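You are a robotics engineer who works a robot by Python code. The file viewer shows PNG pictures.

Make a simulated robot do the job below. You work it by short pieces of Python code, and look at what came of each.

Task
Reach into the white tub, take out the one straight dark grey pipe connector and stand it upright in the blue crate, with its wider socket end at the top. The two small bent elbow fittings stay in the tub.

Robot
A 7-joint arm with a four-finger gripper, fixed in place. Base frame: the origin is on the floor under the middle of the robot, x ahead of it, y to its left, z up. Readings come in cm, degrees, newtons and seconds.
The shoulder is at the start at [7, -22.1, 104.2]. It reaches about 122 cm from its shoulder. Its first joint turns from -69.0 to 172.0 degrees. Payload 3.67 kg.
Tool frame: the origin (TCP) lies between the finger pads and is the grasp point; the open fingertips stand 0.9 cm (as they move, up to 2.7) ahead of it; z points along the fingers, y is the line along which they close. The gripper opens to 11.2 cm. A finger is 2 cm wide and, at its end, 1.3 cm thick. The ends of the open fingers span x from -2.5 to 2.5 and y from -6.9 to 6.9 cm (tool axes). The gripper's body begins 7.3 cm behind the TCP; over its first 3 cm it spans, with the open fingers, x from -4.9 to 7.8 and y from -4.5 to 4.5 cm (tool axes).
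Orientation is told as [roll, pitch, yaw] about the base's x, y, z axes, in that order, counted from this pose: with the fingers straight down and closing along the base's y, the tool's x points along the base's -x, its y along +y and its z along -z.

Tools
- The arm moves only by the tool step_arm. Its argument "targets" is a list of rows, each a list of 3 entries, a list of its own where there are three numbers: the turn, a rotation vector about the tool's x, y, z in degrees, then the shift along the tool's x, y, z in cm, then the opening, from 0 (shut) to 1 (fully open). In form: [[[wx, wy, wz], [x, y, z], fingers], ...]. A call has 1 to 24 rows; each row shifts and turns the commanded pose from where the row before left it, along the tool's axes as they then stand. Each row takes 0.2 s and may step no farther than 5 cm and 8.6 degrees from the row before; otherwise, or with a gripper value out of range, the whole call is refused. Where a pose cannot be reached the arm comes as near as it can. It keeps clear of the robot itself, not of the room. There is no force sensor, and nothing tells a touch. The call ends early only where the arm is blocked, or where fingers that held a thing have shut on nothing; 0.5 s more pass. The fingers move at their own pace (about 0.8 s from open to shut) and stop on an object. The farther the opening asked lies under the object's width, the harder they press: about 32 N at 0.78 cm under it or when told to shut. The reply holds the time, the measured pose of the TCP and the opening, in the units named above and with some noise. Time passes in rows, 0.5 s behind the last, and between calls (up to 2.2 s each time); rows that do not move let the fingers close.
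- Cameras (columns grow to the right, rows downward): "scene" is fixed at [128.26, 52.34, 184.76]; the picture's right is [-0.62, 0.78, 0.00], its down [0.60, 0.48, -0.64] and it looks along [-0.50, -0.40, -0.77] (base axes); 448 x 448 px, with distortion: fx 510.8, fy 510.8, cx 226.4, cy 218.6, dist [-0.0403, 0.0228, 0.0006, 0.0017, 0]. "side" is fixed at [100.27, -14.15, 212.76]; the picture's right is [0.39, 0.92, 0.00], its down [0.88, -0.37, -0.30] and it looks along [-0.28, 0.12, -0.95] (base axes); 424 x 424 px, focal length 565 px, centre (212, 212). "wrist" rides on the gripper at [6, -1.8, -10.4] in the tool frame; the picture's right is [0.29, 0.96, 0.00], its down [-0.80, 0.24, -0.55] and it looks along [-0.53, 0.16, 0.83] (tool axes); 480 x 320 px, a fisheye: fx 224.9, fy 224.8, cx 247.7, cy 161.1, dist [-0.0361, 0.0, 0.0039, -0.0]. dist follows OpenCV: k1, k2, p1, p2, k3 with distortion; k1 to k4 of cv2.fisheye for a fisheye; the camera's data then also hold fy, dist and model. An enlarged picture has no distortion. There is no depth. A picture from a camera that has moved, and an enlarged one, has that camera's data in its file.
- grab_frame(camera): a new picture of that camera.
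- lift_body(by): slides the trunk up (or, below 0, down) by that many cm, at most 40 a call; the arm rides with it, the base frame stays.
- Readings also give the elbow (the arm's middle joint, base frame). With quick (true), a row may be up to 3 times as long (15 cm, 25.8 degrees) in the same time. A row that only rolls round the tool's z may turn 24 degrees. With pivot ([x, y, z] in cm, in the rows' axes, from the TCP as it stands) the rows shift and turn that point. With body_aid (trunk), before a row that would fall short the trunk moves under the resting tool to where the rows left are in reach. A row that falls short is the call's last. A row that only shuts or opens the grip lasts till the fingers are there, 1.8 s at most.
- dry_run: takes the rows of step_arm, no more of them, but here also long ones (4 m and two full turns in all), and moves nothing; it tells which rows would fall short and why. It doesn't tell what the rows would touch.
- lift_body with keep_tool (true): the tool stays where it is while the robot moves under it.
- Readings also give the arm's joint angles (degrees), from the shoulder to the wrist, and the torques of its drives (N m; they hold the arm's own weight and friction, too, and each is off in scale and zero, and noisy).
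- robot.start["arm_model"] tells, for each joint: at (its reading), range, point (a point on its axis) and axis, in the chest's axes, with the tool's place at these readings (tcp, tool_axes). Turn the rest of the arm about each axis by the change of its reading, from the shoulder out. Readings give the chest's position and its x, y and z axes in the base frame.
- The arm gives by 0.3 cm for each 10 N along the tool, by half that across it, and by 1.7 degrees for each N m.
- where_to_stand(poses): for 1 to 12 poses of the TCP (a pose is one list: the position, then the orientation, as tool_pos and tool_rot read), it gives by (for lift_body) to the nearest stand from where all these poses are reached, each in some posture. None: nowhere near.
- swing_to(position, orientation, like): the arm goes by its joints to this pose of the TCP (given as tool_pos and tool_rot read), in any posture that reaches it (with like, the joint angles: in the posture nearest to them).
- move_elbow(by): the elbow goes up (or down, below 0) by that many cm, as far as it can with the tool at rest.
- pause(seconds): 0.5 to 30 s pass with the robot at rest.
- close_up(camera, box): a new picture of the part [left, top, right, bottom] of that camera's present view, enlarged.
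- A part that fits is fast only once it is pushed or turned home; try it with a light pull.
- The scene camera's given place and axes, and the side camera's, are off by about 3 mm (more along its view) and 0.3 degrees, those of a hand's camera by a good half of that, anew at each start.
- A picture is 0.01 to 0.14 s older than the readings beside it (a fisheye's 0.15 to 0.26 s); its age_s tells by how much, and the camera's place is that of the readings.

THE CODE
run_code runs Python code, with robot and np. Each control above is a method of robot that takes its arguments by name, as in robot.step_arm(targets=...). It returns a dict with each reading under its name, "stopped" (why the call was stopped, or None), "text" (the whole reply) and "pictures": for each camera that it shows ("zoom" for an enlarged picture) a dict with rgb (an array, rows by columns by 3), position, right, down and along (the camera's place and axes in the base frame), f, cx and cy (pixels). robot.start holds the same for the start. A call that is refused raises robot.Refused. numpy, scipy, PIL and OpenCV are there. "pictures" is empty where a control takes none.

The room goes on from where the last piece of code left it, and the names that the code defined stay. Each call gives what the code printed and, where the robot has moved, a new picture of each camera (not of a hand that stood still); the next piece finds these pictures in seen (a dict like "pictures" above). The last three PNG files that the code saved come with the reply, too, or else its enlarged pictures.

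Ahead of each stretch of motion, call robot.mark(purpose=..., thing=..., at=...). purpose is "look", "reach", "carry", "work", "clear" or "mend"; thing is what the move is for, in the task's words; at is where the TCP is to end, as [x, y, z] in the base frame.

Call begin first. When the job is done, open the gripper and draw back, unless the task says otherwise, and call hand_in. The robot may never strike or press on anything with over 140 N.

Request:
begin()

```text
The code runs in /workdir/runs/start0.
t: 0.0
tool_pos: [33.14, 28.99, 97.8]
tool_rot: [0.1, 0.0, 0.0]
gripper_width: 11.19
joint angles: [124.8, -4.7, 87.6, 115.7, 120.3, 71.4, -65.5]
joint torques: [23.32, 12.21, 8.68, -12.03, -0.2, -0.05, 0.57]
elbow: [49.64, -14.12, 133.45]
trunk travel left (down, up): [-49.0, 35.0]
chest position: [0.1, -0.03, 104.12]
chest axes: [[1.0, 0.0, -0.0002], [0.0, 1.0, 0.0001], [0.0002, -0.0001, 1.0]]
at 0 s; pictures: scene, wrist, side
```

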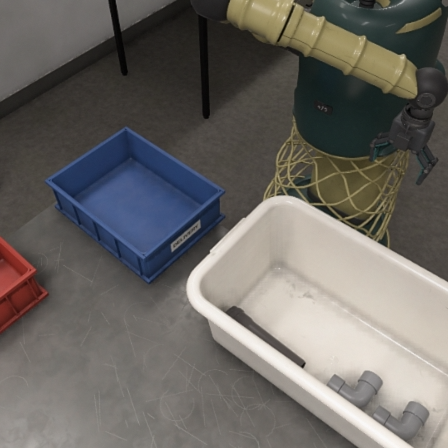

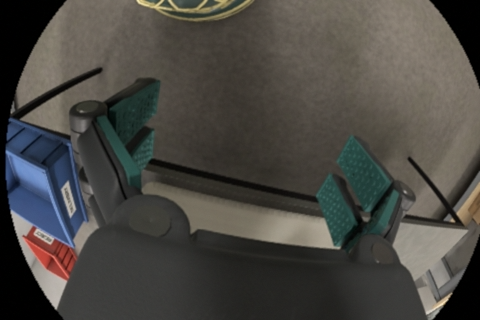

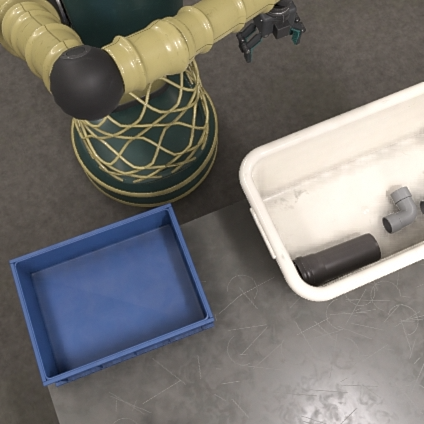

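```python
print({k:v for k,v in robot.start.items() if k!='pictures'})
for k,p in robot.start['pictures'].items(): print(k,{a:b for a,b in p.items() if a!='rgb'})
z1=robot.close_up(camera='side',box=[280,205,400,325])
z2=robot.close_up(camera='scene',box=[205,280,325,400])
z3=robot.close_up(camera='side',box=[0,185,230,415])
print({a:b for a,b in z1['pictures']['zoom'].items() if a!='rgb'}, z1['pictures']['zoom']['rgb'].shape)
```

```text
{'stopped': None, 'text': 't: 0.0\ntool_pos: [33.14, 28.99, 97.8]\ntool_rot: [0.1, 0.0, 0.0]\ngripper_width: 11.19\njoint angles: [124.8, -4.7, 87.6, 115.7, 120.3, 71.4, -65.5]\njoint torques: [23.32, 12.21, 8.68, -12.03, -0.2, -0.05, 0.57]\nelbow: [49.64, -14.12, 133.45]\ntrunk travel left (down, up): [-49.0, 35.0]\nchest position: [0.1, -0.03, 104.12]\nchest axes: [[1.0, 0.0, -0.0002], [0.0, 1.0, 0.0001], [0.0002, -0.0001, 1.0]]', 't': 0.0, 'tool_pos': [33.14, 28.99, 97.8], 'tool_rot': [0.1, 0.0, 0.0], 'gripper_width': 11.19, 'joint angles': [124.8, -4.7, 87.6, 115.7, 120.3, 71.4, -65.5], 'joint torques': [23.32, 12.21, 8.68, -12.03, -0.2, -0.05, 0.57], 'elbow': [49.64, -14.12, 133.45], 'trunk travel left (down, up)': [-49.0, 35.0], 'chest position': [0.1, -0.03, 104.12], 'chest axes': [[1.0, 0.0, -0.0002], [0.0, 1.0, 0.0001], [0.0002, -0.0001, 1.0]], 'arm_model': {'at': [124.85, -4.7, 87.63, 115.65, 120.32, 71.38, -65.49], 'range': [[-66.0, 170.0], [-23.0, 147.0], [-147.0, 147.0], [2.0, 144.0], [-164.0, 164.0], [-115.0, 115.0], [-172.0, 172.0]], 'point': [[6.98, -13.61, 0.01], [6.98, -22.14, 0.01], [19.74, -20.86, 8.9], [49.35, -14.24, 29.33], [45.94, 0.85, 26.18], [33.1, 28.99, 15.75], [33.1, 28.99, 10.25]], 'axis': [[0.0, -1.0, 0.0001], [0.5715, 0.0, -0.8206], [0.8178, 0.0819, 0.5696], [-0.5738, 0.0412, 0.8179], [-0.3933, 0.8622,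 -0.3194], [-0.9098, -0.4151, -0.0002], [0.0002, 0.0, -1.0]], 'slides': [False, False, False, False, False, False, False], 'tcp': [33.11, 28.99, -6.4], 'tool_axes': [[-1.0, -0.0003, -0.0002], [-0.0003, 1.0, 0.0], [0.0002, 0.0, -1.0]]}}
scene {'position': array([128.26,  52.34, 184.76]), 'right': array([-0.6238,  0.7815,  0.    ]), 'down': array([ 0.6015,  0.4802, -0.6384]), 'along': array([-0.499 , -0.3983, -0.7697]), 'f': 510.8, 'cx': 226.4, 'cy': 218.6, 'fy': 510.8, 'dist': array([-0.0403,  0.0228,  0.0006,  0.0017,  0.    ]), 'model': 'radial', 'age_s': 0.076}
wrist {'position': array([ 27.12,  27.17, 108.07]), 'right': array([-2.892e-01,  9.573e-01,  3.000e-04]), 'down': array([0.7971, 0.2406, 0.5539]), 'along': array([ 0.5302,  0.1604, -0.8325]), 'f': 224.9, 'cx': 247.7, 'cy': 161.1, 'fy': 224.8, 'dist': array([-0.0361,  0.    ,  0.0039, -0.    ]), 'model': 'fisheye', 'age_s': 0.184}
side {'position': array([100.27, -14.15, 212.76]), 'right': array([0.3933, 0.9194, 0.    ]), 'down': array([ 0.876 , -0.3747, -0.3038]), 'along': array([-0.2793,  0.1195, -0.9527]), 'f': 565.0, 'cx': 212.0, 'cy': 212.0, 'age_s': 0.108}
{'position': array([100.27, -14.15, 212.76]), 'right': array([0.3933, 0.9194, 0.    ]), 'down': array([ 0.876 , -0.3747, -0.3038]), 'along': array([-0.2793,  0.1195, -0.9527]), 'f': 1996.5, 'cx': -240.3, 'cy': 24.7, 'age_s': 0.108} (424, 424, 3)
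at 0 s; pictures: 002_zoom.png, 003_zoom.png, 004_zoom.png
```

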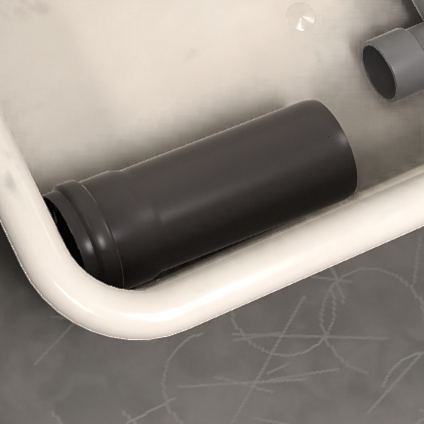

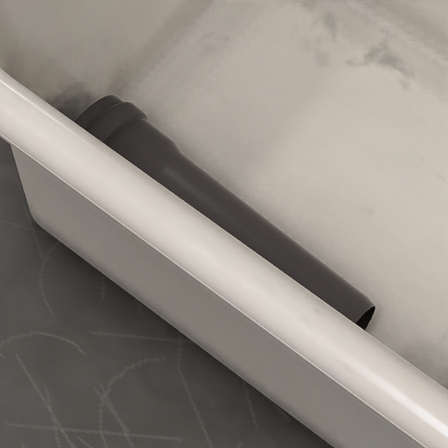

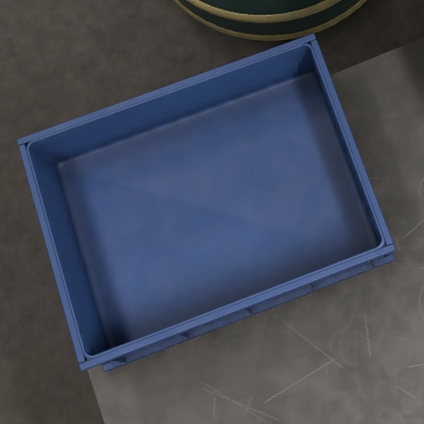

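```python
import cv2
from PIL import Image
from scipy.spatial.transform import Rotation as Rot
def ray(p,u,v):
    if 'dist' in p and p.get('model')=='fisheye':
        K=np.array([[p['f'],0,p['cx']],[0,p['fy'],p['cy']],[0,0,1]])
        x,y=cv2.fisheye.undistortPoints(np.array([[[u,v]]],float),K,np.array(p['dist'],float))[0,0]
    elif 'dist' in p:
        K=np.array([[p['f'],0,p['cx']],[0,p['fy'],p['cy']],[0,0,1]])
        x,y=cv2.undistortPoints(np.array([[[u,v]]],float),K,np.array(p['dist'],float))[0,0]
    else:
        x=(u-p['cx'])/p['f'];y=(v-p['cy'])/p['f']
    d=x*np.array(p['right'])+y*np.array(p['down'])+np.array(p['along'])
    return np.array(p['position'],float),d/np.linalg.norm(d)
def proj(p,X):
    X=np.atleast_2d(np.array(X,float))-p['position']
    C=np.stack([X@p['right'],X@p['down'],X@p['along']],1)
    if 'dist' in p:
        K=np.array([[p['f'],0,p['cx']],[0,p['fy'],p['cy']],[0,0,1]])
        if p.get('model')=='fisheye':
            return cv2.fisheye.projectPoints(C[None],np.zeros(3),np.zeros(3),K,np.array(p['dist'],float))[0][0]
        return cv2.projectPoints(C,np.zeros(3),np.zeros(3),K,np.array(p['dist'],float))[0][:,0]
    return np.stack([p['cx']+p['f']*C[:,0]/C[:,2],p['cy']+p['f']*C[:,1]/C[:,2]],1)
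def tri(*rs):
    A=np.zeros((3,3));b=np.zeros(3)
    for o,d in rs:
        M=np.eye(3)-np.outer(d,d);A+=M;b+=M@o
    X=np.linalg.solve(A,b)
    return X.round(2),[round(float(np.linalg.norm(np.cross(X-o,d))),2) for o,d in rs]
def atz(p,u,v,z):
    o,d=ray(p,u,v);return (o+d*(z-o[2])/d[2]).round(2)
def zoom(cam,box): return robot.close_up(camera=cam,box=box)['pictures']['zoom']
def save(p,name,s=2):
    im=Image.fromarray(p['rgb'] if isinstance(p,dict) else p); im.resize((int(im.width*s),int(im.height*s)),Image.BICUBIC).save(name)
P1=z1['pictures']['zoom'];P2=z2['pictures']['zoom'];P3=z3['pictures']['zoom']
P4=zoom('scene',[35,110,235,310])
P5=zoom('scene',[170,170,448,448])
P6=zoom('side',[204,80,424,310])
save(P3,'a.png');save(P4,'b.png')
```

```text
at 0 s; pictures: a.png, b.png
```

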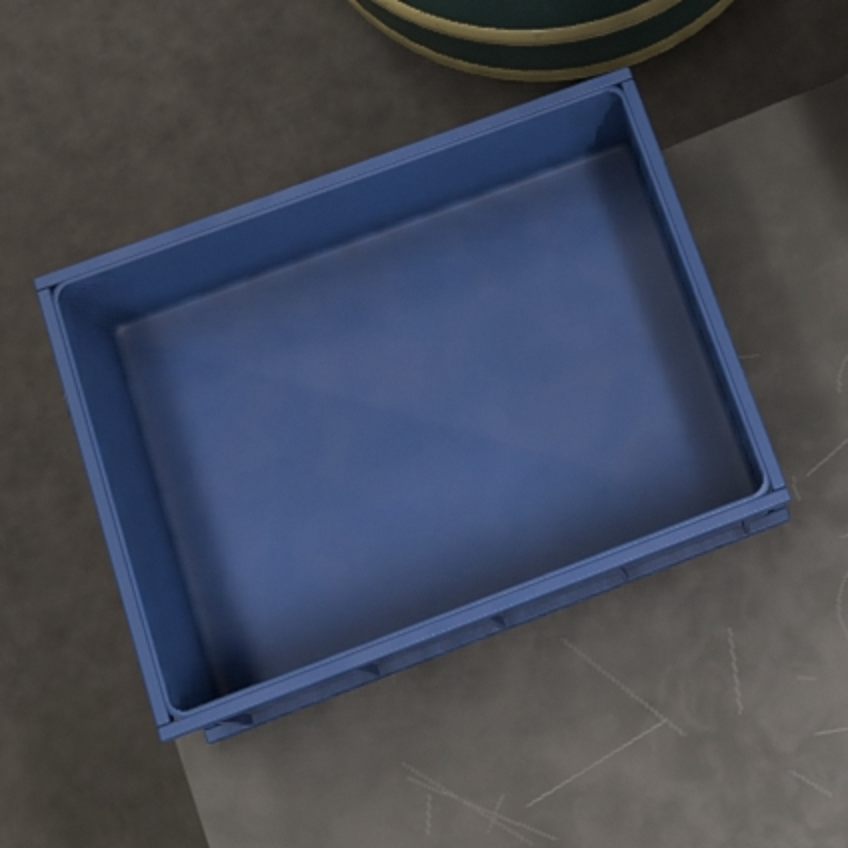

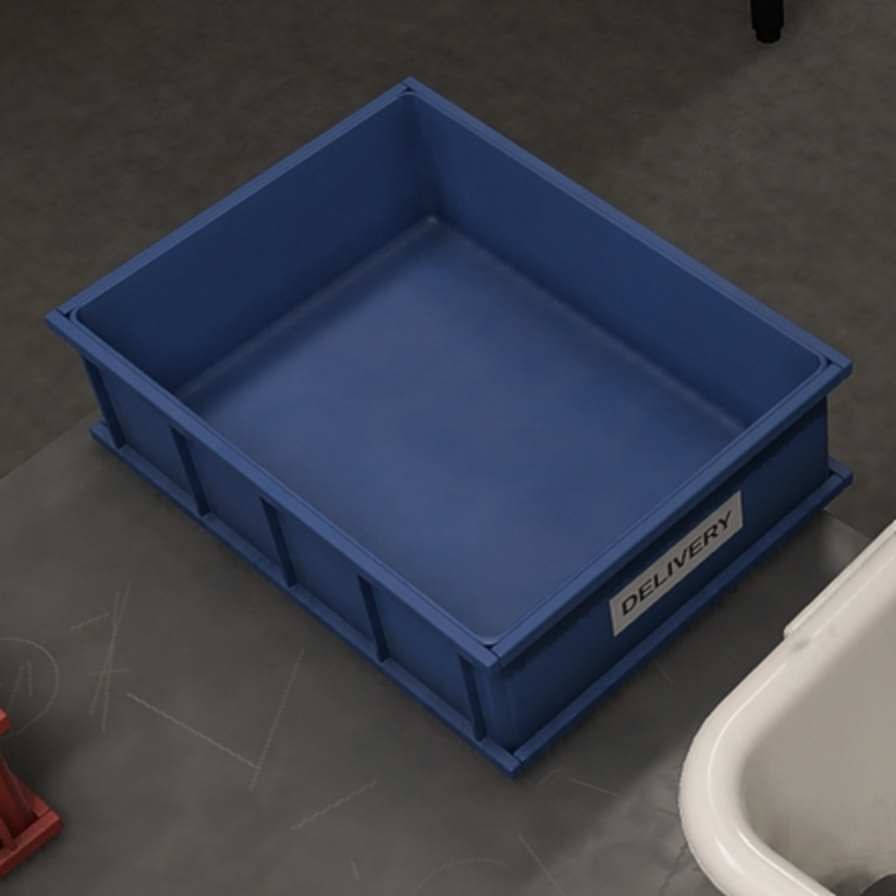

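```python
save(P5,'c.png');save(P6,'d.png');print(P6['rgb'].shape)
```

```text
(424, 424, 3)
at 0 s; pictures: c.png, d.png
```

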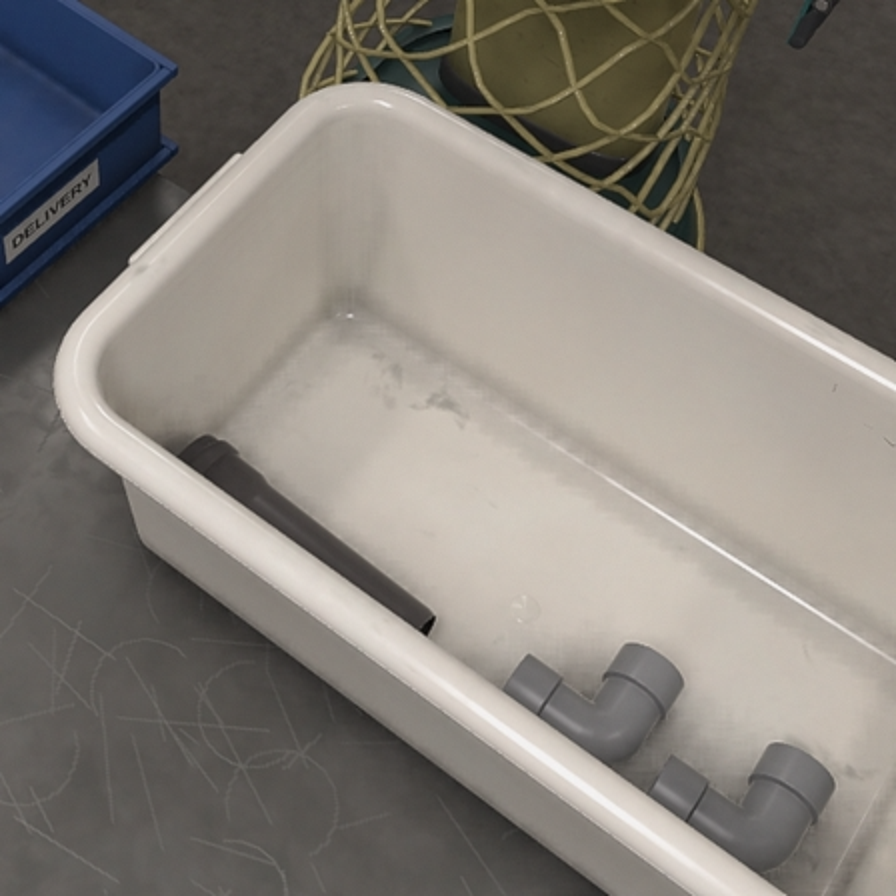

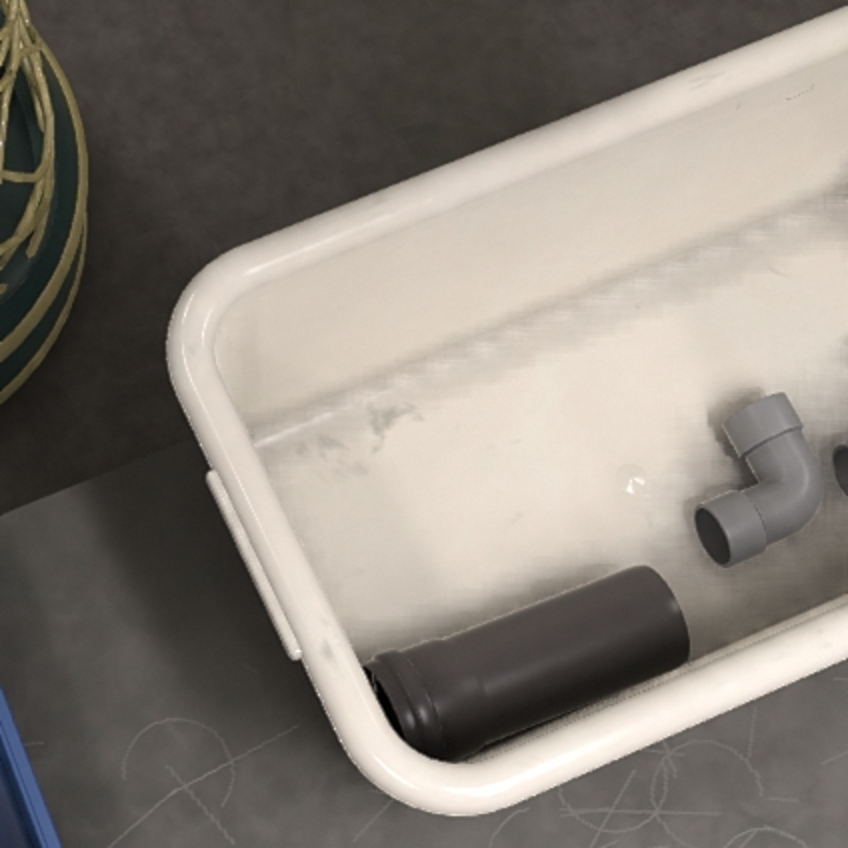

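```python
def r2(p,u,v,s=2): return ray(p,(u+.5)/s-.5,(v+.5)/s-.5)
def a2(p,u,v,z,s=2): return atz(p,(u+.5)/s-.5,(v+.5)/s-.5,z)
print('crate top')
for a,b in [((35,279),(409,76)),((628,68),(851,362)),((789,492),(495,659)),((161,736),(46,316))]:
    print(tri(r2(P3,*a),r2(P4,*b)))
print('floor corner',tri(r2(P3,120,329),r2(P4,432,217)))
print('foot',tri(r2(P3,789,512),r2(P4,514,769)),tri(r2(P3,207,740),r2(P4,90,430)))
print('tub mark',tri(r2(P6,634,482),r2(P5,526,609)))
print('stain',tri(r2(P6,385,417),r2(P5,440,402)))
print('handle',tri(r2(P6,211,472),r2(P5,239,155)),tri(r2(P6,297,657),r2(P5,132,262)))
Q1=zoom('side',[285,235,355,305]);Q2=zoom('side',[335,215,405,285]);Q3=zoom('scene',[210,290,285,365]);Q4=zoom('scene',[260,325,335,400])
save(Q1,'a.png');save(Q2,'b.png')
```

```text
crate top
(array([ 54.69, -45.64,  84.79]), [0.48, 0.48])
(array([56.28, -6.17, 84.41]), [0.44, 0.44])
(array([85.5 , -7.35, 84.8 ]), [0.47, 0.47])
(array([ 84.07, -46.96,  84.62]), [0.4, 0.4])
floor corner (array([ 56.4 , -44.02,  73.99]), [0.55, 0.55])
foot (array([85.62, -7.37, 74.12]), [0.33, 0.33]) (array([ 84.12, -47.08,  73.96]), [0.42, 0.42])
tub mark (array([74.36, 40.33, 73.68]), [0.51, 0.51])
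stain (array([63.34, 26.23, 73.55]), [0.22, 0.22])
handle (array([68.01,  9.  , 95.34]), [0.36, 0.36]) (array([80.09,  8.99, 95.3 ]), [0.48, 0.48])
at 0 s; pictures: a.png, b.png
```

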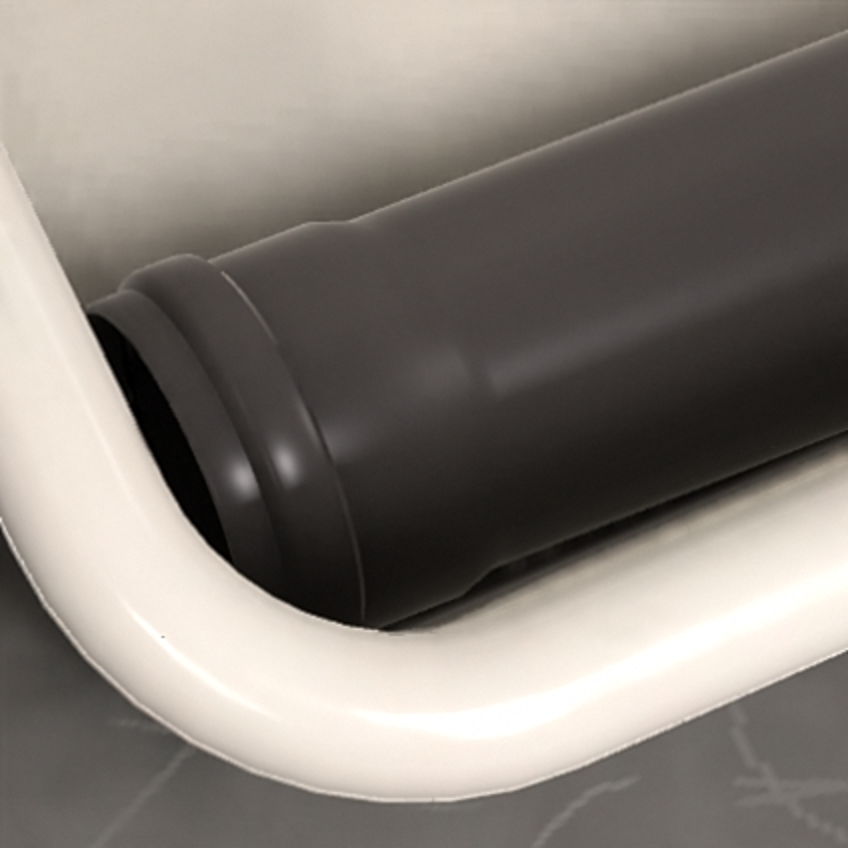

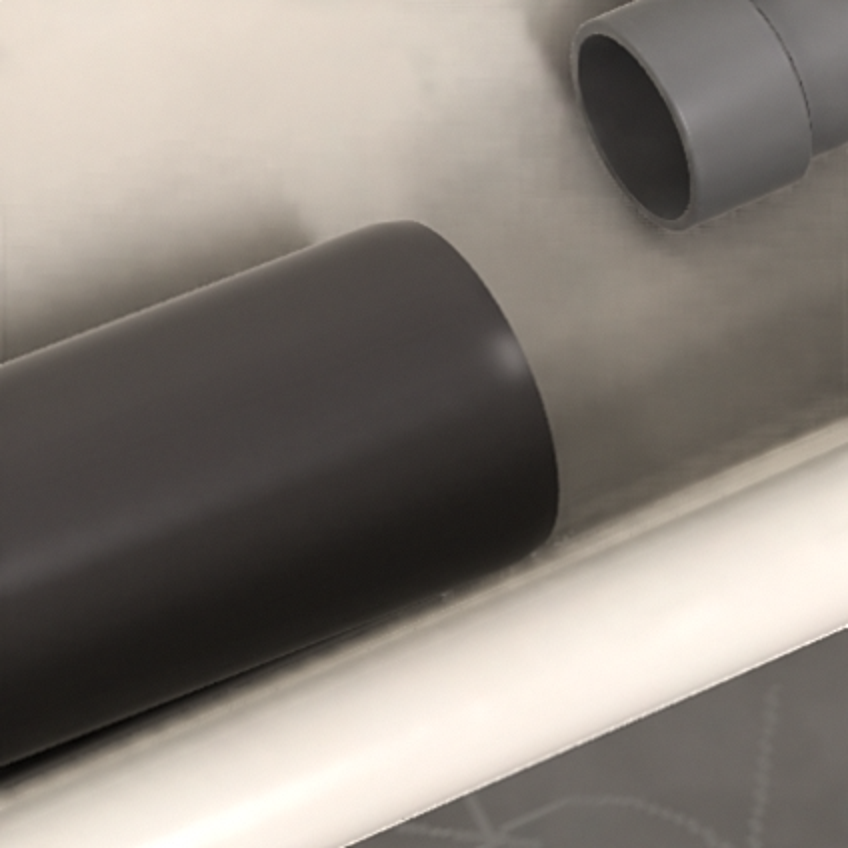

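```python
save(Q3,'c.png');save(Q4,'d.png')
```

```text
at 0 s; pictures: c.png, d.png
```

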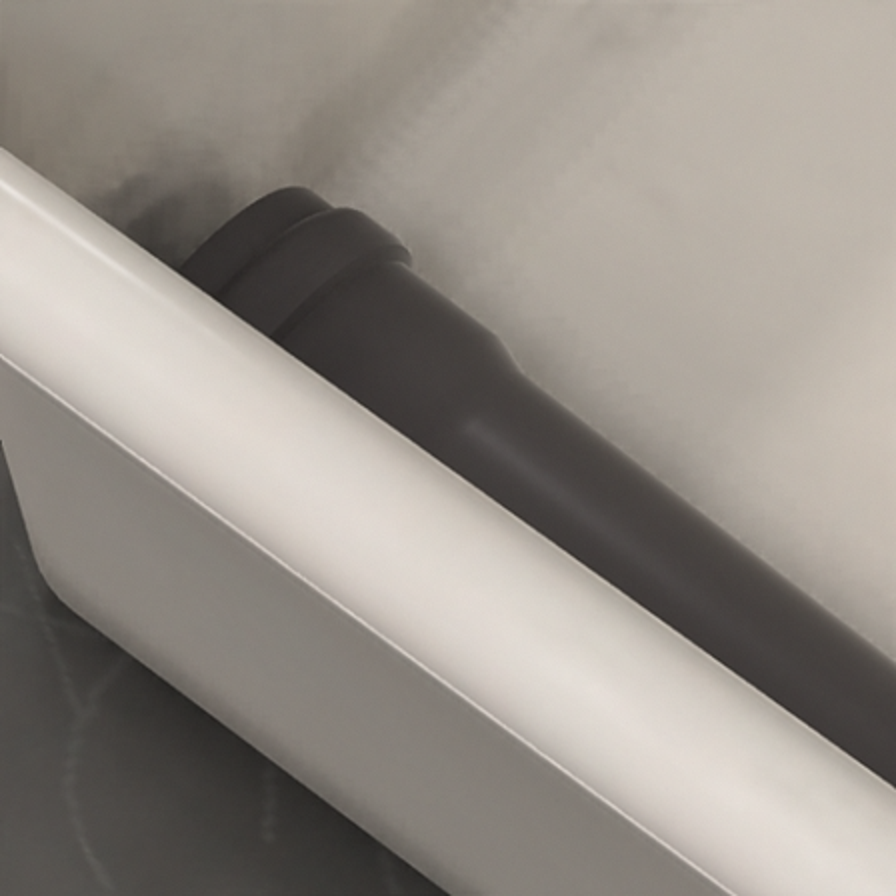

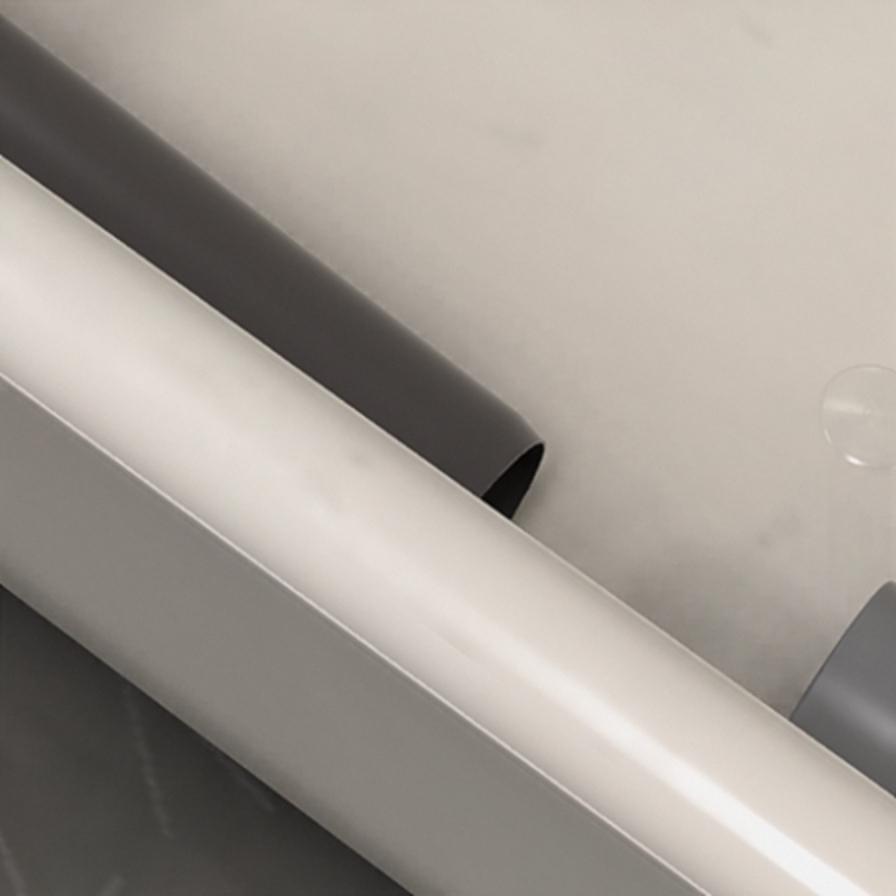

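```python
from scipy.optimize import least_squares
sil=[r2(Q1,350,222),r2(Q1,847,30),r2(Q2,0,365),r2(Q2,375,227),r2(Q1,500,567),r2(Q1,847,430),r2(Q2,0,765),r2(Q2,440,595),r2(Q3,525,372),r2(Q3,895,660),r2(Q4,0,15),r2(Q4,515,408)]
def res(p):
    A=np.array([p[0],20,p[1]]);B=np.array([p[2],38,p[3]]);a=(B-A)/np.linalg.norm(B-A)
    out=[]
    for o,d in sil:
        n=np.cross(a,d);n/=np.linalg.norm(n);out.append(abs((o-A)@n)-p[4])
    return out
s=least_squares(res,[82,77.5,82,77.5,3.75]);print(s.x.round(2),np.round(s.fun,2))
for z in (77.5,78):
  print(z,'end',a2(Q2,405,220,z),a2(Q2,540,545,z),'socket',a2(Q1,90,310,z),'bead',a2(Q1,135,272,z),a2(Q1,190,254,z),'shoulder',a2(Q1,310,222,z),a2(Q1,350,222,z),a2(Q1,475,585,z),a2(Q1,500,567,z))
  print('scene',a2(Q4,544,443,z+1.5),a2(Q3,295,186,z+1.5))
print('rim inner (side)',[a2(P6,*q,95.5) for q in [(450,761),(690,661),(847,598),(365,668),(255,445),(260,287),(847,48)]])
print('rim outer (side)',[a2(P6,*q,95.5) for q in [(520,802),(847,655),(345,750),(185,415),(240,245),(847,6)]])
print('rim inner (scene)',[a2(P5,*q,95.5) for q in [(177,457),(430,637),(780,893),(135,297),(280,150),(430,137),(895,388)]])
print('rim outer (scene)',[a2(P5,*q,95.5) for q in [(122,477),(700,893),(90,305),(280,120),(440,105),(895,353)]])
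print('foot outer (scene)',[a2(P5,*q,74) for q in [(145,545),(610,893)]])
print('floor near edge',[a2(P5,*q,74) for q in [(345,316),(600,477),(880,650)]],a2(P6,260,443,74))
```

```text
[84.29 80.26 84.9  79.59  3.65] [-0.01  0.05  0.03 -0.06  0.03 -0.   -0.02 -0.    0.04  0.   -0.05  0.01]
77.5 end [80.95 36.35 77.5 ] [88.06 35.65 77.5 ] socket [79.81 15.99 77.5 ] bead [79.46 17.17 77.5 ] [79.56 18.35 77.5 ] shoulder [79.92 20.88 77.5 ] [80.23 21.63 77.5 ] [87.88 20.62 77.5 ] [87.75 21.24 77.5 ]
scene [80.77 36.58 79.  ] [79.33 15.76 79.  ]
78 end [81.02 36.17 78.  ] [88.1  35.47 78.  ] socket [79.88 15.88 78.  ] bead [79.53 17.05 78.  ] [79.63 18.23 78.  ] shoulder [79.99 20.75 78.  ] [80.31 21.49 78.  ] [87.93 20.49 78.  ] [87.8  21.11 78.  ]
scene [80.99 36.66 79.5 ] [79.56 15.93 79.5 ]
rim inner (side) [array([89.43, 14.12, 95.5 ]), array([89.66, 29.4 , 95.5 ]), array([89.94, 39.57, 95.5 ]), array([82.67, 12.02, 95.5 ]), array([67.88, 11.88, 95.5 ]), array([58.75, 16.41, 95.5 ]), array([58.49, 57.47, 95.5 ])]
rim outer (side) [array([93.07, 16.71, 95.5 ]), array([92.9 , 37.88, 95.5 ]), array([86.52,  8.92, 95.5 ]), array([64.51,  8.82, 95.5 ]), array([55.73, 16.46, 95.5 ]), array([55.85, 58.97, 95.5 ])]
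rim inner (scene) [array([89.41, 20.91, 95.5 ]), array([89.43, 39.46, 95.5 ]), array([89.78, 61.19, 95.5 ]), array([81.81, 11.24, 95.5 ]), array([65.56, 11.21, 95.5 ]), array([57.86, 18.91, 95.5 ]), array([57.05, 53.52, 95.5 ])]
rim outer (scene) [array([92.58, 19.14, 95.5 ]), array([92.36, 57.96, 95.5 ]), array([84.16,  9.33, 95.5 ]), array([63.28,  9.53, 95.5 ]), array([54.82, 17.8 , 95.5 ]), array([54.53, 52.45, 95.5 ])]
foot outer (scene) [array([87.22, 16.07, 74.  ]), array([87.32, 54.8 , 74.  ])]
floor near edge [array([61.37, 15.94, 74.  ]), array([61.36, 39.49, 74.  ]), array([61.09, 61.69, 74.  ])] [61.94 17.03 74.  ]
at 0 s; pictures: none, as the robot has not moved
```

```python
G1=zoom('scene',[328,60,448,190]);G2=zoom('side',[225,0,315,90])
save(G1,'a.png');save(G2,'b.png');save(robot.start['pictures']['wrist'],'c.png')
AM=robot.start['arm_model']
q0=np.array(AM['at']);PT=np.array(AM['point']);AX=np.array(AM['axis']);RG=np.array(AM['range'])
def fk(q,chest=np.array([0.1,-0.03,104.12])):
    R=np.eye(3);t=np.zeros(3);pts=[]
    for i in range(7):
        pts.append(R@PT[i]+t+chest)
        Ri=Rot.from_rotvec(AX[i]/np.linalg.norm(AX[i])*np.radians(q[i]-q0[i])).as_matrix()
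        t=t+R@(PT[i]-Ri@PT[i]);R=R@Ri
    return R@np.array(AM['tcp'])+t+chest,R@np.array(AM['tool_axes']).T,np.array(pts)
R0=np.diag([-1.,1,-1])
def rpy2R(r): return Rot.from_euler('xyz',r,degrees=True).as_matrix()@R0
def R2rpy(R): return Rot.from_matrix(R@R0.T).as_euler('xyz',degrees=True)
print(fk(q0))
for c,G in (('scene',G1),('side',G2)):
    print(c,(proj(G,[[33.14,28.99,97.8],[33.14,28.99,105.1],[33.14,28.99,114.4],[33.14,28.99,119.9],[35.64,22.1,96.9],[35.64,35.9,96.9],[27.12,27.17,108.07]])*2+.5).round(), 2*G['f']/((np.array([33,29,115])-G['position'])@G['along']))
```

```text
(array([33.21, 28.96, 97.72]), array([[-1.e+00, -3.e-04,  2.e-04],
       [-3.e-04,  1.e+00,  0.e+00],
       [-2.e-04,  0.e+00, -1.e+00]]), array([[  7.08, -13.64, 104.13],
       [  7.08, -22.17, 104.13],
       [ 19.84, -20.89, 113.02],
       [ 49.45, -14.27, 133.45],
       [ 46.04,   0.82, 130.3 ],
       [ 33.2 ,  28.96, 119.87],
       [ 33.2 ,  28.96, 114.37]]))
scene [[497. 728.]
 [552. 574.]
 [631. 354.]
 [682. 210.]
 [285. 701.]
 [640. 874.]
 [606. 394.]] 31.514946609435267
side [[ 407.  400.]
 [ 436.  219.]
 [ 478.  -43.]
 [ 506. -217.]
 [ 195.  595.]
 [ 694.  407.]
 [ 270.  -34.]] 45.47283583978284
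at 0 s; pictures: a.png, b.png, c.png
```

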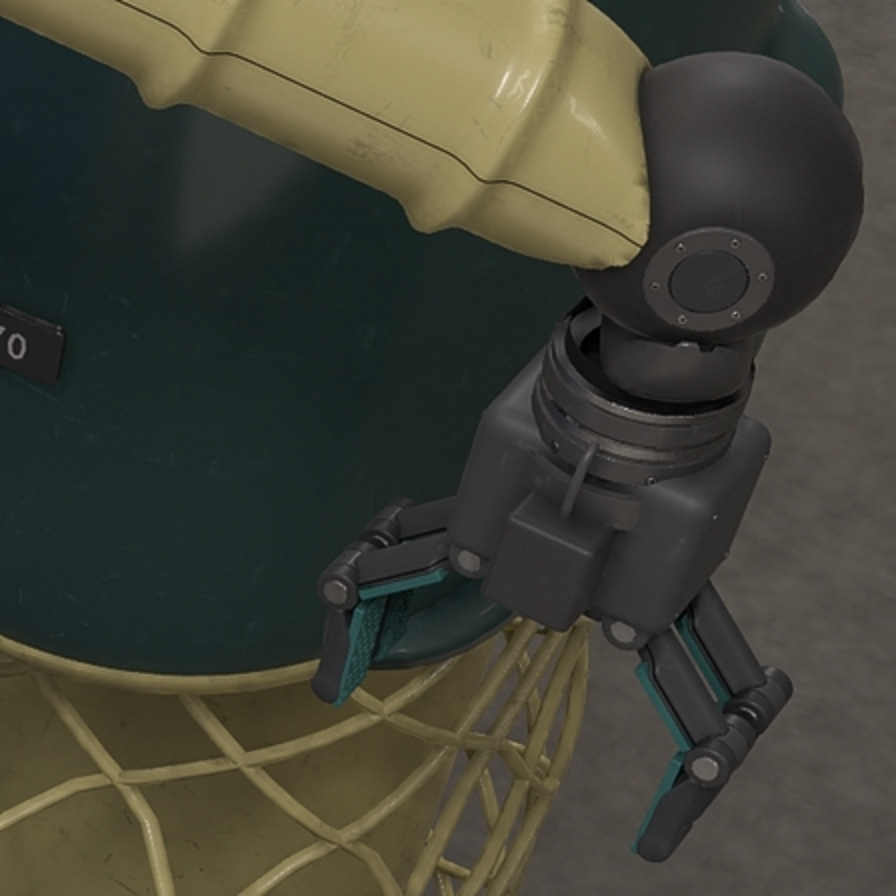

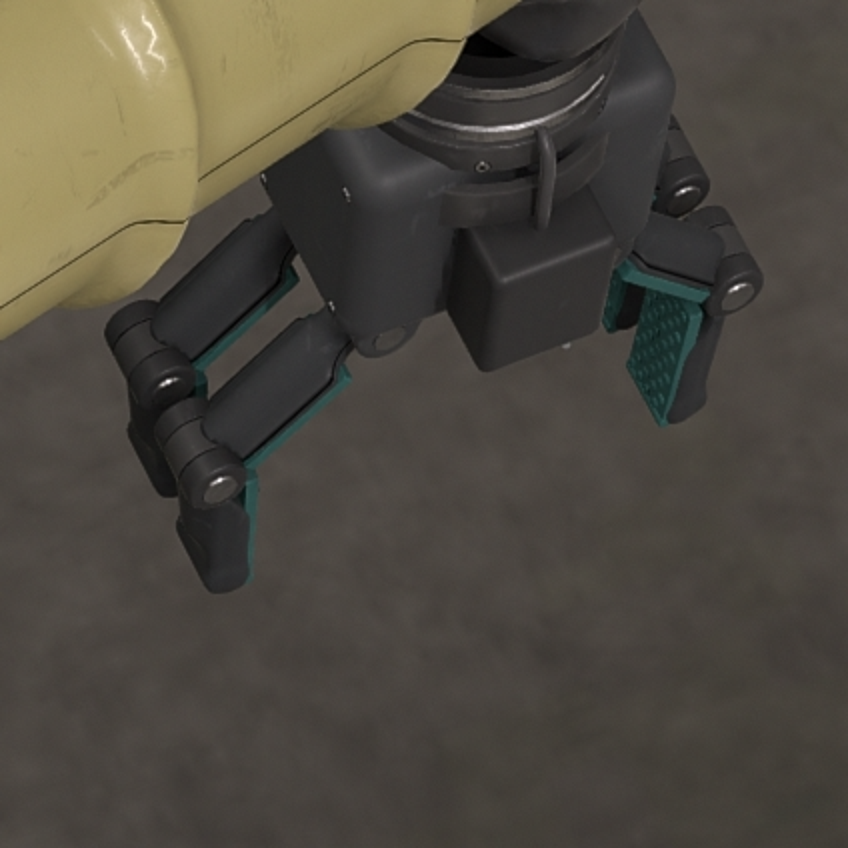

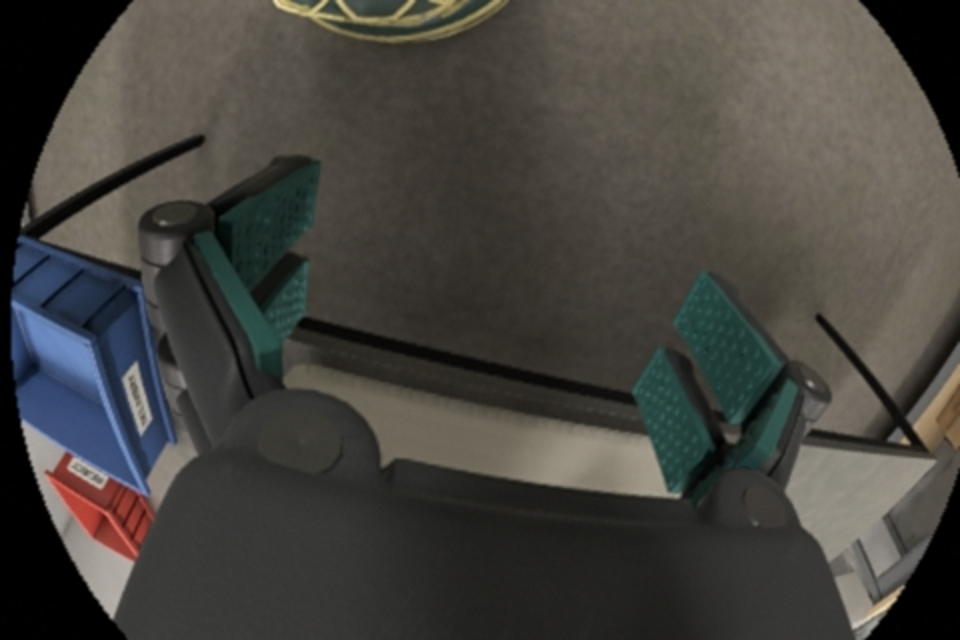

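```python
pairs=[(r2(P3,*a),r2(P4,*b)) for a,b in [((35,279),(409,76)),((628,68),(851,362)),((789,492),(495,659)),((161,736),(46,316)),((120,329),(432,217))]]
pairs+=[(r2(P6,634,482),r2(P5,526,609)),(r2(P6,211,472),r2(P5,239,155)),(r2(P6,297,657),r2(P5,132,262))]
T0=np.array([33.14,28.99,97.8])
# knuckle caps (x=-2.6,y=+-ky,z=kz), pad tip corners (x=-2.5,y=+-5.6,z=0.9)
def corr(r,p): return r[0]+p[3:6],Rot.from_rotvec(np.radians(p[:3])).apply(r[1])
def perp(r,X): return np.cross(X-r[0],r[1])
def resb(p):
    ps,pc=p[:6],p[6:12];ky,kz,kx=p[12:15];out=[]
    for a,b in pairs:
        a=corr(a,ps);b=corr(b,pc);n=np.cross(a[1],b[1]);n/=np.linalg.norm(n);out.append((a[0]-b[0])@n/0.1)
    for Xt,us,uc in [((kx,-ky,kz),(220,487),(337,591)),((kx,ky,kz),(738,296),(706,768)),((-2.45,-5.6,.85),(251,580),(341,705)),((-2.45,5.6,.85),(661,425),(632,850))]:
        X=T0+R0@np.array(Xt)
        out+=list(perp(corr(r2(G2,*us),ps),X)/0.1)+list(perp(corr(r2(G1,*uc),pc),X)/0.1)
    out+=list(p[:12]/np.array([.3,.3,.3,.3,.3,.5]*2));out.append((kx+2.55)/.1)
    return out
sb=least_squares(resb,[0]*12+[6.5,-3,-2.55]);print(sb.x.round(2),np.round(sb.fun,1))
CS,CC=sb.x[:6],sb.x[6:12]
def fix(p,c):
    q=dict(p);Rr=Rot.from_rotvec(np.radians(c[:3]));q['position']=np.array(p['position'])+c[3:6]
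    for k in('right','down','along'): q[k]=Rr.apply(np.array(p[k]))
    return q
for a,b in pairs: print(tri(corr(a,CS),corr(b,CC)))
sil0=list(sil);sil=[corr(r,CS) for r in sil0[:8]]+[corr(r,CC) for r in sil0[8:]]
s=least_squares(res,[82,77.5,82,77.5,3.75]);print(s.x.round(2),np.round(s.fun,2))
P6f=fix(P6,CS);P5f=fix(P5,CC)
print('rim inner (side)',[a2(P6f,*q,95.5) for q in [(450,761),(690,661),(847,598),(365,668),(255,445),(260,287),(847,48)]])
print('rim outer (side)',[a2(P6f,*q,95.5) for q in [(520,802),(847,655),(345,750),(185,415),(240,245),(847,6)]])
print('rim inner (scene)',[a2(P5f,*q,95.5) for q in [(177,457),(430,637),(780,893),(135,297),(280,150),(430,137),(895,388)]])
print('rim outer (scene)',[a2(P5f,*q,95.5) for q in [(122,477),(700,893),(90,305),(280,120),(440,105),(895,353)]])
print('foot outer (scene)',[a2(P5f,*q,74) for q in [(145,545),(610,893)]])
print('floor near edge',[a2(P5f,*q,74) for q in [(345,316),(600,477),(880,650)]],a2(P6f,260,443,74))
```

```text
[-0.01  0.09  0.16 -0.    0.02 -0.19 -0.11 -0.24  0.17  0.02 -0.15 -0.06
  6.9  -4.01 -2.56] [-0.4  0.4 -0.2  1.4 -1.2 -0.5  1.2 -1.1  0.2  0.2 -0.1 -0.1  0.3  0.
  0.1 -0.1 -0.1 -0.  -0.5  0.1 -0.6 -0.1  0.3 -0.4  0.4  0.3  0.6  0.3
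 -0.2  0.5 -0.5 -0.4 -0.   0.3  0.5 -0.   0.1 -0.4 -0.4 -0.8  0.6  0.1
 -0.5 -0.1 -0.1]
(array([ 55.04, -45.96,  84.73]), [0.02, 0.02])
(array([56.48, -6.54, 84.25]), [0.02, 0.02])
(array([85.72, -7.6 , 84.75]), [0.01, 0.01])
(array([ 84.43, -47.15,  84.67]), [0.07, 0.07])
(array([ 56.75, -44.35,  73.92]), [0.06, 0.06])
(array([74.37, 40.01, 73.34]), [0.03, 0.03])
(array([68.15,  8.68, 95.18]), [0.06, 0.06])
(array([80.22,  8.7 , 95.17]), [0.06, 0.06])
[83.57 76.9  84.12 76.18  3.74] [-0.02  0.05  0.03 -0.06  0.03 -0.   -0.03 -0.    0.04  0.   -0.05  0.01]
rim inner (side) [array([89.18, 14.04, 95.5 ]), array([89.37, 29.29, 95.5 ]), array([89.62, 39.45, 95.5 ]), array([82.44, 11.93, 95.5 ]), array([67.66, 11.75, 95.5 ]), array([58.53, 16.26, 95.5 ]), array([58.15, 57.26, 95.5 ])]
rim outer (side) [array([92.81, 16.64, 95.5 ]), array([92.58, 37.77, 95.5 ]), array([86.29,  8.84, 95.5 ]), array([64.31,  8.69, 95.5 ]), array([55.52, 16.29, 95.5 ]), array([55.51, 58.75, 95.5 ])]
rim inner (scene) [array([89.96, 20.53, 95.5 ]), array([89.95, 39.06, 95.5 ]), array([90.25, 60.74, 95.5 ]), array([82.41, 10.87, 95.5 ]), array([66.24, 10.82, 95.5 ]), array([58.57, 18.49, 95.5 ]), array([57.72, 52.98, 95.5 ])]
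rim outer (scene) [array([93.13, 18.77, 95.5 ]), array([92.83, 57.52, 95.5 ]), array([84.75,  8.96, 95.5 ]), array([63.97,  9.13, 95.5 ]), array([55.56, 17.37, 95.5 ]), array([55.23, 51.91, 95.5 ])]
foot outer (scene) [array([87.87, 15.64, 74.  ]), array([87.88, 54.31, 74.  ])]
floor near edge [array([62.12, 15.47, 74.  ]), array([62.07, 38.97, 74.  ]), array([61.75, 61.1 , 74.  ])] [61.68 16.88 74.  ]
at 0 s; pictures: none, as the robot has not moved
```

```python
G1f=fix(G1,CC);G2f=fix(G2,CS)
for a,b in [((487,371),(482,596)),((603,325),(565,630)),((500,280),(513,520)),((612,240),(594,551))]:
    X,e=tri(r2(G2f,*a),r2(G1f,*b));print('box',(R0@(X-T0)).round(1),e)
def Rx(a):return Rot.from_euler('x',a,degrees=True).as_matrix()
def Ry(a):return Rot.from_euler('y',a,degrees=True).as_matrix()
def Rz(a):return Rot.from_euler('z',a,degrees=True).as_matrix()
def ik(p,R,qs,chest=np.array([0.1,-0.03,104.12]),w=0.002):
    def f(q):
        pp,RR,_=fk(q,chest);return np.r_[pp-p,30*Rot.from_matrix(RR@R.T).as_rotvec(),w*(q-qs)]
    s=least_squares(f,np.clip(qs,RG[:,0]+.1,RG[:,1]-.1),bounds=(RG[:,0],RG[:,1]));return s.x,np.linalg.norm(s.fun[:6])
from scipy.spatial.transform import Slerp
def follow(way,q,n=8):
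    p,R,_=fk(q)
    for p2,R2 in way:
        sl=Slerp([0,1],Rot.from_matrix([R,R2]))
        for t in np.linspace(0,1,n+1)[1:]: q,e=ik(p+(np.array(p2)-p)*t,sl(t).as_matrix(),q)
        p,R=np.array(p2),R2;pts=fk(q)[2]
        print(np.round(p2,1),q.round(),round(e,2),'elbow',pts[3].round(),'wrist',pts[5].round())
    return q
for yaw in(-90,90):
    Rg=Ry(-10)@Rx(17)@Rz(yaw)@R0
    for fy in (0,25):
        Rp=Rz(fy)@Rx(-90)@Rg
        print(yaw,fy,R2rpy(Rg).round(),R2rpy(Rp).round(),Rp[:,2].round(2))
        follow([([76,27,104],Rg),([81,27,77.5],Rg),([75,29,108],Rg),([72,-30,102],Rp),([72,-30,84],Rp)],q0)
```

```text
box [-4.8 -1.4 -8.5] [0.03, 0.03]
box [-4.8  1.5 -8.8] [0.02, 0.02]
box [ -4.5  -1.3 -11.7] [0.01, 0.01]
box [ -4.6   1.4 -11.9] [0.07, 0.07]
-90 0 [ 10.  17. -87.] [ -0. -73. -80.] [ 0.17 -0.94 -0.29]
[ 76  27 104] [122.   4.  70.  81. 122.  61. -22.] 0.0 elbow [ 52. -23. 131.] wrist [ 72.  21. 125.]
[81.  27.  77.5] [107.  -0.  59.  78. 112.  46. -22.] 0.0 elbow [ 57. -19. 117.] wrist [77. 21. 98.]
[ 75  29 108] [124.   2.  72.  79. 124.  64. -22.] 0.0 elbow [ 51. -21. 132.] wrist [ 71.  23. 129.]
[ 72 -30 102] [141.  13.  26. 111.  88.  99. -35.] 0.0 elbow [ 42. -32. 142.] wrist [ 68.  -9. 108.]
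[ 72 -30  84] [125.  10.  23. 109.  84.  96. -21.] 0.0 elbow [ 51. -29. 131.] wrist [68. -9. 90.]
-90 25 [ 10.  17. -87.] [ -0. -73. -55.] [ 0.55 -0.78 -0.29]
[ 76  27 104] [122.   4.  70.  81. 122.  61. -22.] 0.0 elbow [ 52. -23. 131.] wrist [ 72.  21. 125.]
[81.  27.  77.5] [107.  -0.  59.  78. 112.  46. -22.] 0.0 elbow [ 57. -19. 117.] wrist [77. 21. 98.]
[ 75  29 108] [124.   2.  72.  79. 124.  64. -22.] 0.0 elbow [ 51. -21. 132.] wrist [ 71.  23. 129.]
[ 72 -30 102] [146.  17.  24. 124.  67.  87. -37.] 0.0 elbow [ 38. -36. 144.] wrist [ 60. -13. 108.]
[ 72 -30  84] [128.  13.  21. 122.  60.  90. -21.] 0.0 elbow [ 49. -33. 133.] wrist [ 60. -13.  90.]
90 0 [-10. -17.  93.] [ -0.  73. 100.] [ 0.17 -0.94 -0.29]
[ 76  27 104] [ 108.    9.   90.   93.   90.   73. -172.] 8.81 elbow [ 57. -27. 120.] wrist [ 65.  21. 123.]
[81.  27.  77.5] [ 111.   -0.   55.   89.   90.   37. -172.] 7.07 elbow [ 56. -19. 121.] wrist [70. 20. 96.]
[ 75  29 108] [ 107.    7.   96.   90.   90.   78. -172.] 8.86 elbow [ 57. -24. 119.] wrist [ 64.  23. 127.]
[ 72 -30 102] [ 148.  -23.   -4.  128.   78.   52. -172.] 15.34 elbow [ 36.  -2. 143.] wrist [ 57. -15. 102.]
[ 72 -30  84] [ 130.  -23.   -3.  120.   87.   58. -172.] 10.22 elbow [ 46.  -2. 132.] wrist [ 60. -12.  87.]
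90 25 [-10. -17.  93.] [ -0.  73. 125.] [ 0.55 -0.78 -0.29]
[ 76  27 104] [ 108.    9.   90.   93.   90.   73. -172.] 8.81 elbow [ 57. -27. 120.] wrist [ 65.  21. 123.]
[81.  27.  77.5] [ 111.   -0.   55.   89.   90.   37. -172.] 7.07 elbow [ 56. -19. 121.] wrist [70. 20. 96.]
[ 75  29 108] [ 107.    7.   96.   90.   90.   78. -172.] 8.86 elbow [ 57. -24. 119.] wrist [ 64.  23. 127.]
[ 72 -30 102] [ 153.  -23.   -8.  131.   53.   42. -172.] 7.87 elbow [ 32.  -2. 145.] wrist [ 55. -18. 106.]
[ 72 -30  84] [ 133.  -23.   -5.  125.   64.   54. -172.] 3.66 elbow [ 45.  -2. 134.] wrist [ 57. -15.  90.]
at 0 s; pictures: none, as the robot has not moved
```

```python
from scipy.interpolate import PchipInterpolator, CubicSpline
def plan(p,R,g,way,vmax=4.2,wmax=7.5,nmin=3):
    # way: list of (pos,R,grip); smooth spline, eased at both ends
    Ps=np.array([p]+[w[0] for w in way],float);Rs=[R]+[w[1] for w in way];Gs=np.array([g]+[w[2] for w in way])
    rv=np.array([Rot.from_matrix(r@R.T).as_rotvec() for r in Rs])
    seg=[max(np.linalg.norm(Ps[i+1]-Ps[i])/vmax,np.degrees(Rot.from_matrix(Rs[i+1]@Rs[i].T).magnitude())/wmax,1e-3) for i in range(len(way))]
    s=np.r_[0,np.cumsum(seg)];fp=PchipInterpolator(s,Ps);fr=PchipInterpolator(s,rv);fg=PchipInterpolator(s,Gs)
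    ss=np.linspace(0,s[-1],600);pp=fp(ss);rr=Rot.from_rotvec(fr(ss))
    c=np.r_[0,np.cumsum(np.maximum(np.linalg.norm(np.diff(pp,axis=0),axis=1)/vmax,np.degrees((rr[1:]*rr[:-1].inv()).magnitude())/wmax)+1e-9)]
    n=nmin
    while True:
        w=np.array([min(1,(i+1)/2.5,(n-i)/3) for i in range(n)])
        if w.sum()>=c[-1]:break
        n+=1
    st=np.interp(np.cumsum(w)/w.sum()*c[-1],c,ss)
    poses=[(fp(t),Rot.from_rotvec(fr(t)).as_matrix()@R,float(np.clip(fg(t),0,1))) for t in st]
    rows=[];pc,Rc=np.array(p,float),R
    for p2,R2,g2 in poses:
        rows.append([[float(x) for x in np.degrees(Rot.from_matrix(Rc.T@R2).as_rotvec())],[float(x) for x in Rc.T@(p2-pc)],g2]);pc,Rc=p2,R2
    return rows,poses
Rg=Rz(-1.5)@Ry(-8)@Rx(18)@Rz(-90)@R0
print(R2rpy(Rg),'inner',Rg@[-2.5,5.6,.9],'outer',Rg@[-2.5,6.9,.9],Rg@[2.5,6.9,.9],'knuckle',Rg@[-2.5,7.65,-4],Rg@[2.5,7.65,-4])
def rimclear(el,wr):
    rim=np.array([[x,10.2,95.2] for x in np.arange(60,89,1.)]+[[57,y,95.2] for y in np.arange(13,60,1.)])
    return min(np.linalg.norm(rim-(wr+(el-wr)*t),axis=1).min()-1.6-(4.5+1.5*t) for t in np.linspace(0,1,30))
for lift in(0,8,12,16):
    ch=np.array([0.1,-0.03,104.12+lift]);q=q0
    for p,R in [([55,28,105],Rz(-45)@R0),([76,27,100],Rg),([81,26,77.5],Rg),([75,29,108],Rg),([73,0,108],Rz(12)@Rx(-45)@Rg),([73,-31,102],Rz(25)@Rx(-88)@Rg),([73,-31,84.4],Rz(25)@Rx(-88)@Rg)]:
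        q,e=ik(np.array(p),R,q,ch);pts=fk(q,ch)[2]
        if p[2]<90:print(lift,p,q.round(),round(e,2),pts[3].round(),pts[5].round(1),round(rimclear(pts[3],pts[5]),1))
rows,poses=plan(T0,R0,1,[([52,28,104],Rz(-35)@R0,1),([68,27,103],Ry(-5)@Rx(10)@Rz(-70)@R0,1),([79,26,95],Rg,1),([80.6,26,86],Rg,1)])
print(len(rows));print(robot.dry_run(targets=rows)['text'])
```

```text
[  8.40595633  17.81891791 -88.91084403] inner [ 5.7152065  -2.24990365 -0.8332756 ] outer [ 7.00211385 -2.2836025  -0.65235057] [6.91163206 2.4756795  0.87769774] knuckle [ 7.05657467 -3.79973093  4.06685367] [6.96609288 0.95955107 5.59690198]
0 [81, 26, 77.5] [107.   1.  59.  78. 114.  45. -22.] 0.0 [ 57. -20. 117.] [77.9 19.2 98.4] 0.5
0 [73, -31, 84.4] [129.  16.  22. 120.  61.  88. -23.] 0.0 [ 49. -35. 133.] [ 61.5 -13.6  91.9] 18.0
8 [81, 26, 77.5] [102.  -0.  56.  76. 111.  41. -22.] 0.0 [ 58. -19. 121.] [77.9 19.2 98.4] 1.0
8 [73, -31, 84.4] [121.  11.  18. 117.  60.  85. -15.] 0.0 [ 53. -31. 136.] [ 61.5 -13.6  91.9] 18.0
12 [81, 26, 77.5] [ 99.  -1.  54.  75. 109.  39. -22.] 0.0 [ 59. -18. 122.] [77.9 19.2 98.4] 1.2
12 [73, -31, 84.4] [118.   8.  17. 115.  59.  84. -12.] 0.0 [ 54. -29. 137.] [ 61.5 -13.6  91.9] 18.0
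16 [81, 26, 77.5] [ 96.  -2.  53.  73. 108.  38. -22.] 0.0 [ 59. -17. 123.] [77.9 19.2 98.4] 1.4
16 [73, -31, 84.4] [114.   6.  15. 112.  59.  82.  -9.] 0.0 [ 56. -27. 138.] [ 61.5 -13.6  91.9] 18.0
18
every row is in reach
at 0 s; pictures: scene, wrist, side
```

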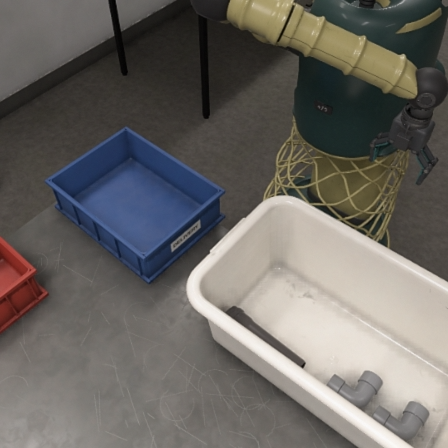

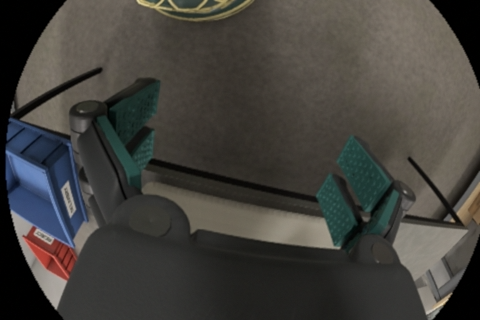

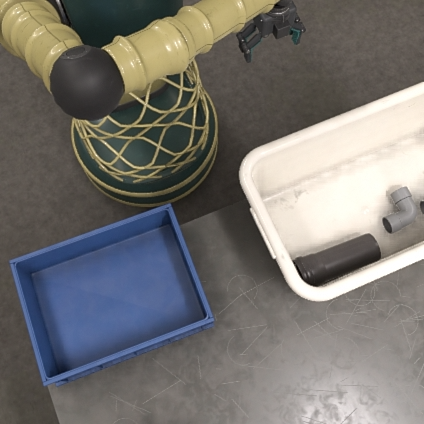

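```python
Rg=Rz(-1.5)@Ry(-8)@Rx(15)@Rz(-90)@R0
cur=dict(p=T0.copy(),R=R0.copy(),g=1.0)
def go(way,**k):
    global last
    rows,poses=plan(cur['p'],cur['R'],cur['g'],way,**k)
    assert len(rows)<=24,len(rows)
    last=robot.step_arm(targets=rows)
    cur.update(p=np.array(poses[-1][0]),R=poses[-1][1],g=poses[-1][2])
    print(len(rows),'rows; stopped:',last['stopped']);print(last['text'])
    print('err',(np.array(last['tool_pos'])-cur['p']).round(2),np.degrees(Rot.from_matrix(rpy2R(last['tool_rot'])@cur['R'].T).as_rotvec()).round(1))
    return last['stopped'] is None
robot.mark(purpose='reach',thing='straight dark grey pipe connector',at=[79.5,26.3,87.5])
go([([50,28,103.5],Ry(-2)@Rx(4)@Rz(-32)@R0,1),([67,27,102.5],Ry(-6)@Rx(10)@Rz(-66)@R0,1),([77.3,26.4,95],Rg,1),([79.5,26.3,87.5],Rg,1)])
```

```text
17 rows; stopped: None
t: 3.9
tool_pos: [79.62, 26.25, 87.44]
tool_rot: [8.3, 14.9, -89.3]
gripper_width: 11.19
joint angles: [112.8, 1.7, 63.0, 79.5, 116.6, 53.9, -21.4]
joint torques: [39.76, 7.09, 9.76, -11.31, -0.27, -0.56, 0.63]
elbow: [55.43, -20.6, 122.71]
joints allow a turn about the tool's z of: [220.0, -150.0]
trunk travel left (down, up): [-49.0, 35.0]
chest position: [0.09, -0.04, 104.15]
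chest axes: [[1.0, 0.0, -0.0001], [0.0, 1.0, 0.0002], [0.0001, -0.0002, 1.0]]
err [ 0.12 -0.05 -0.06] [ 0.  -0.   0.1]
at 4 s; pictures: scene, wrist, side
```

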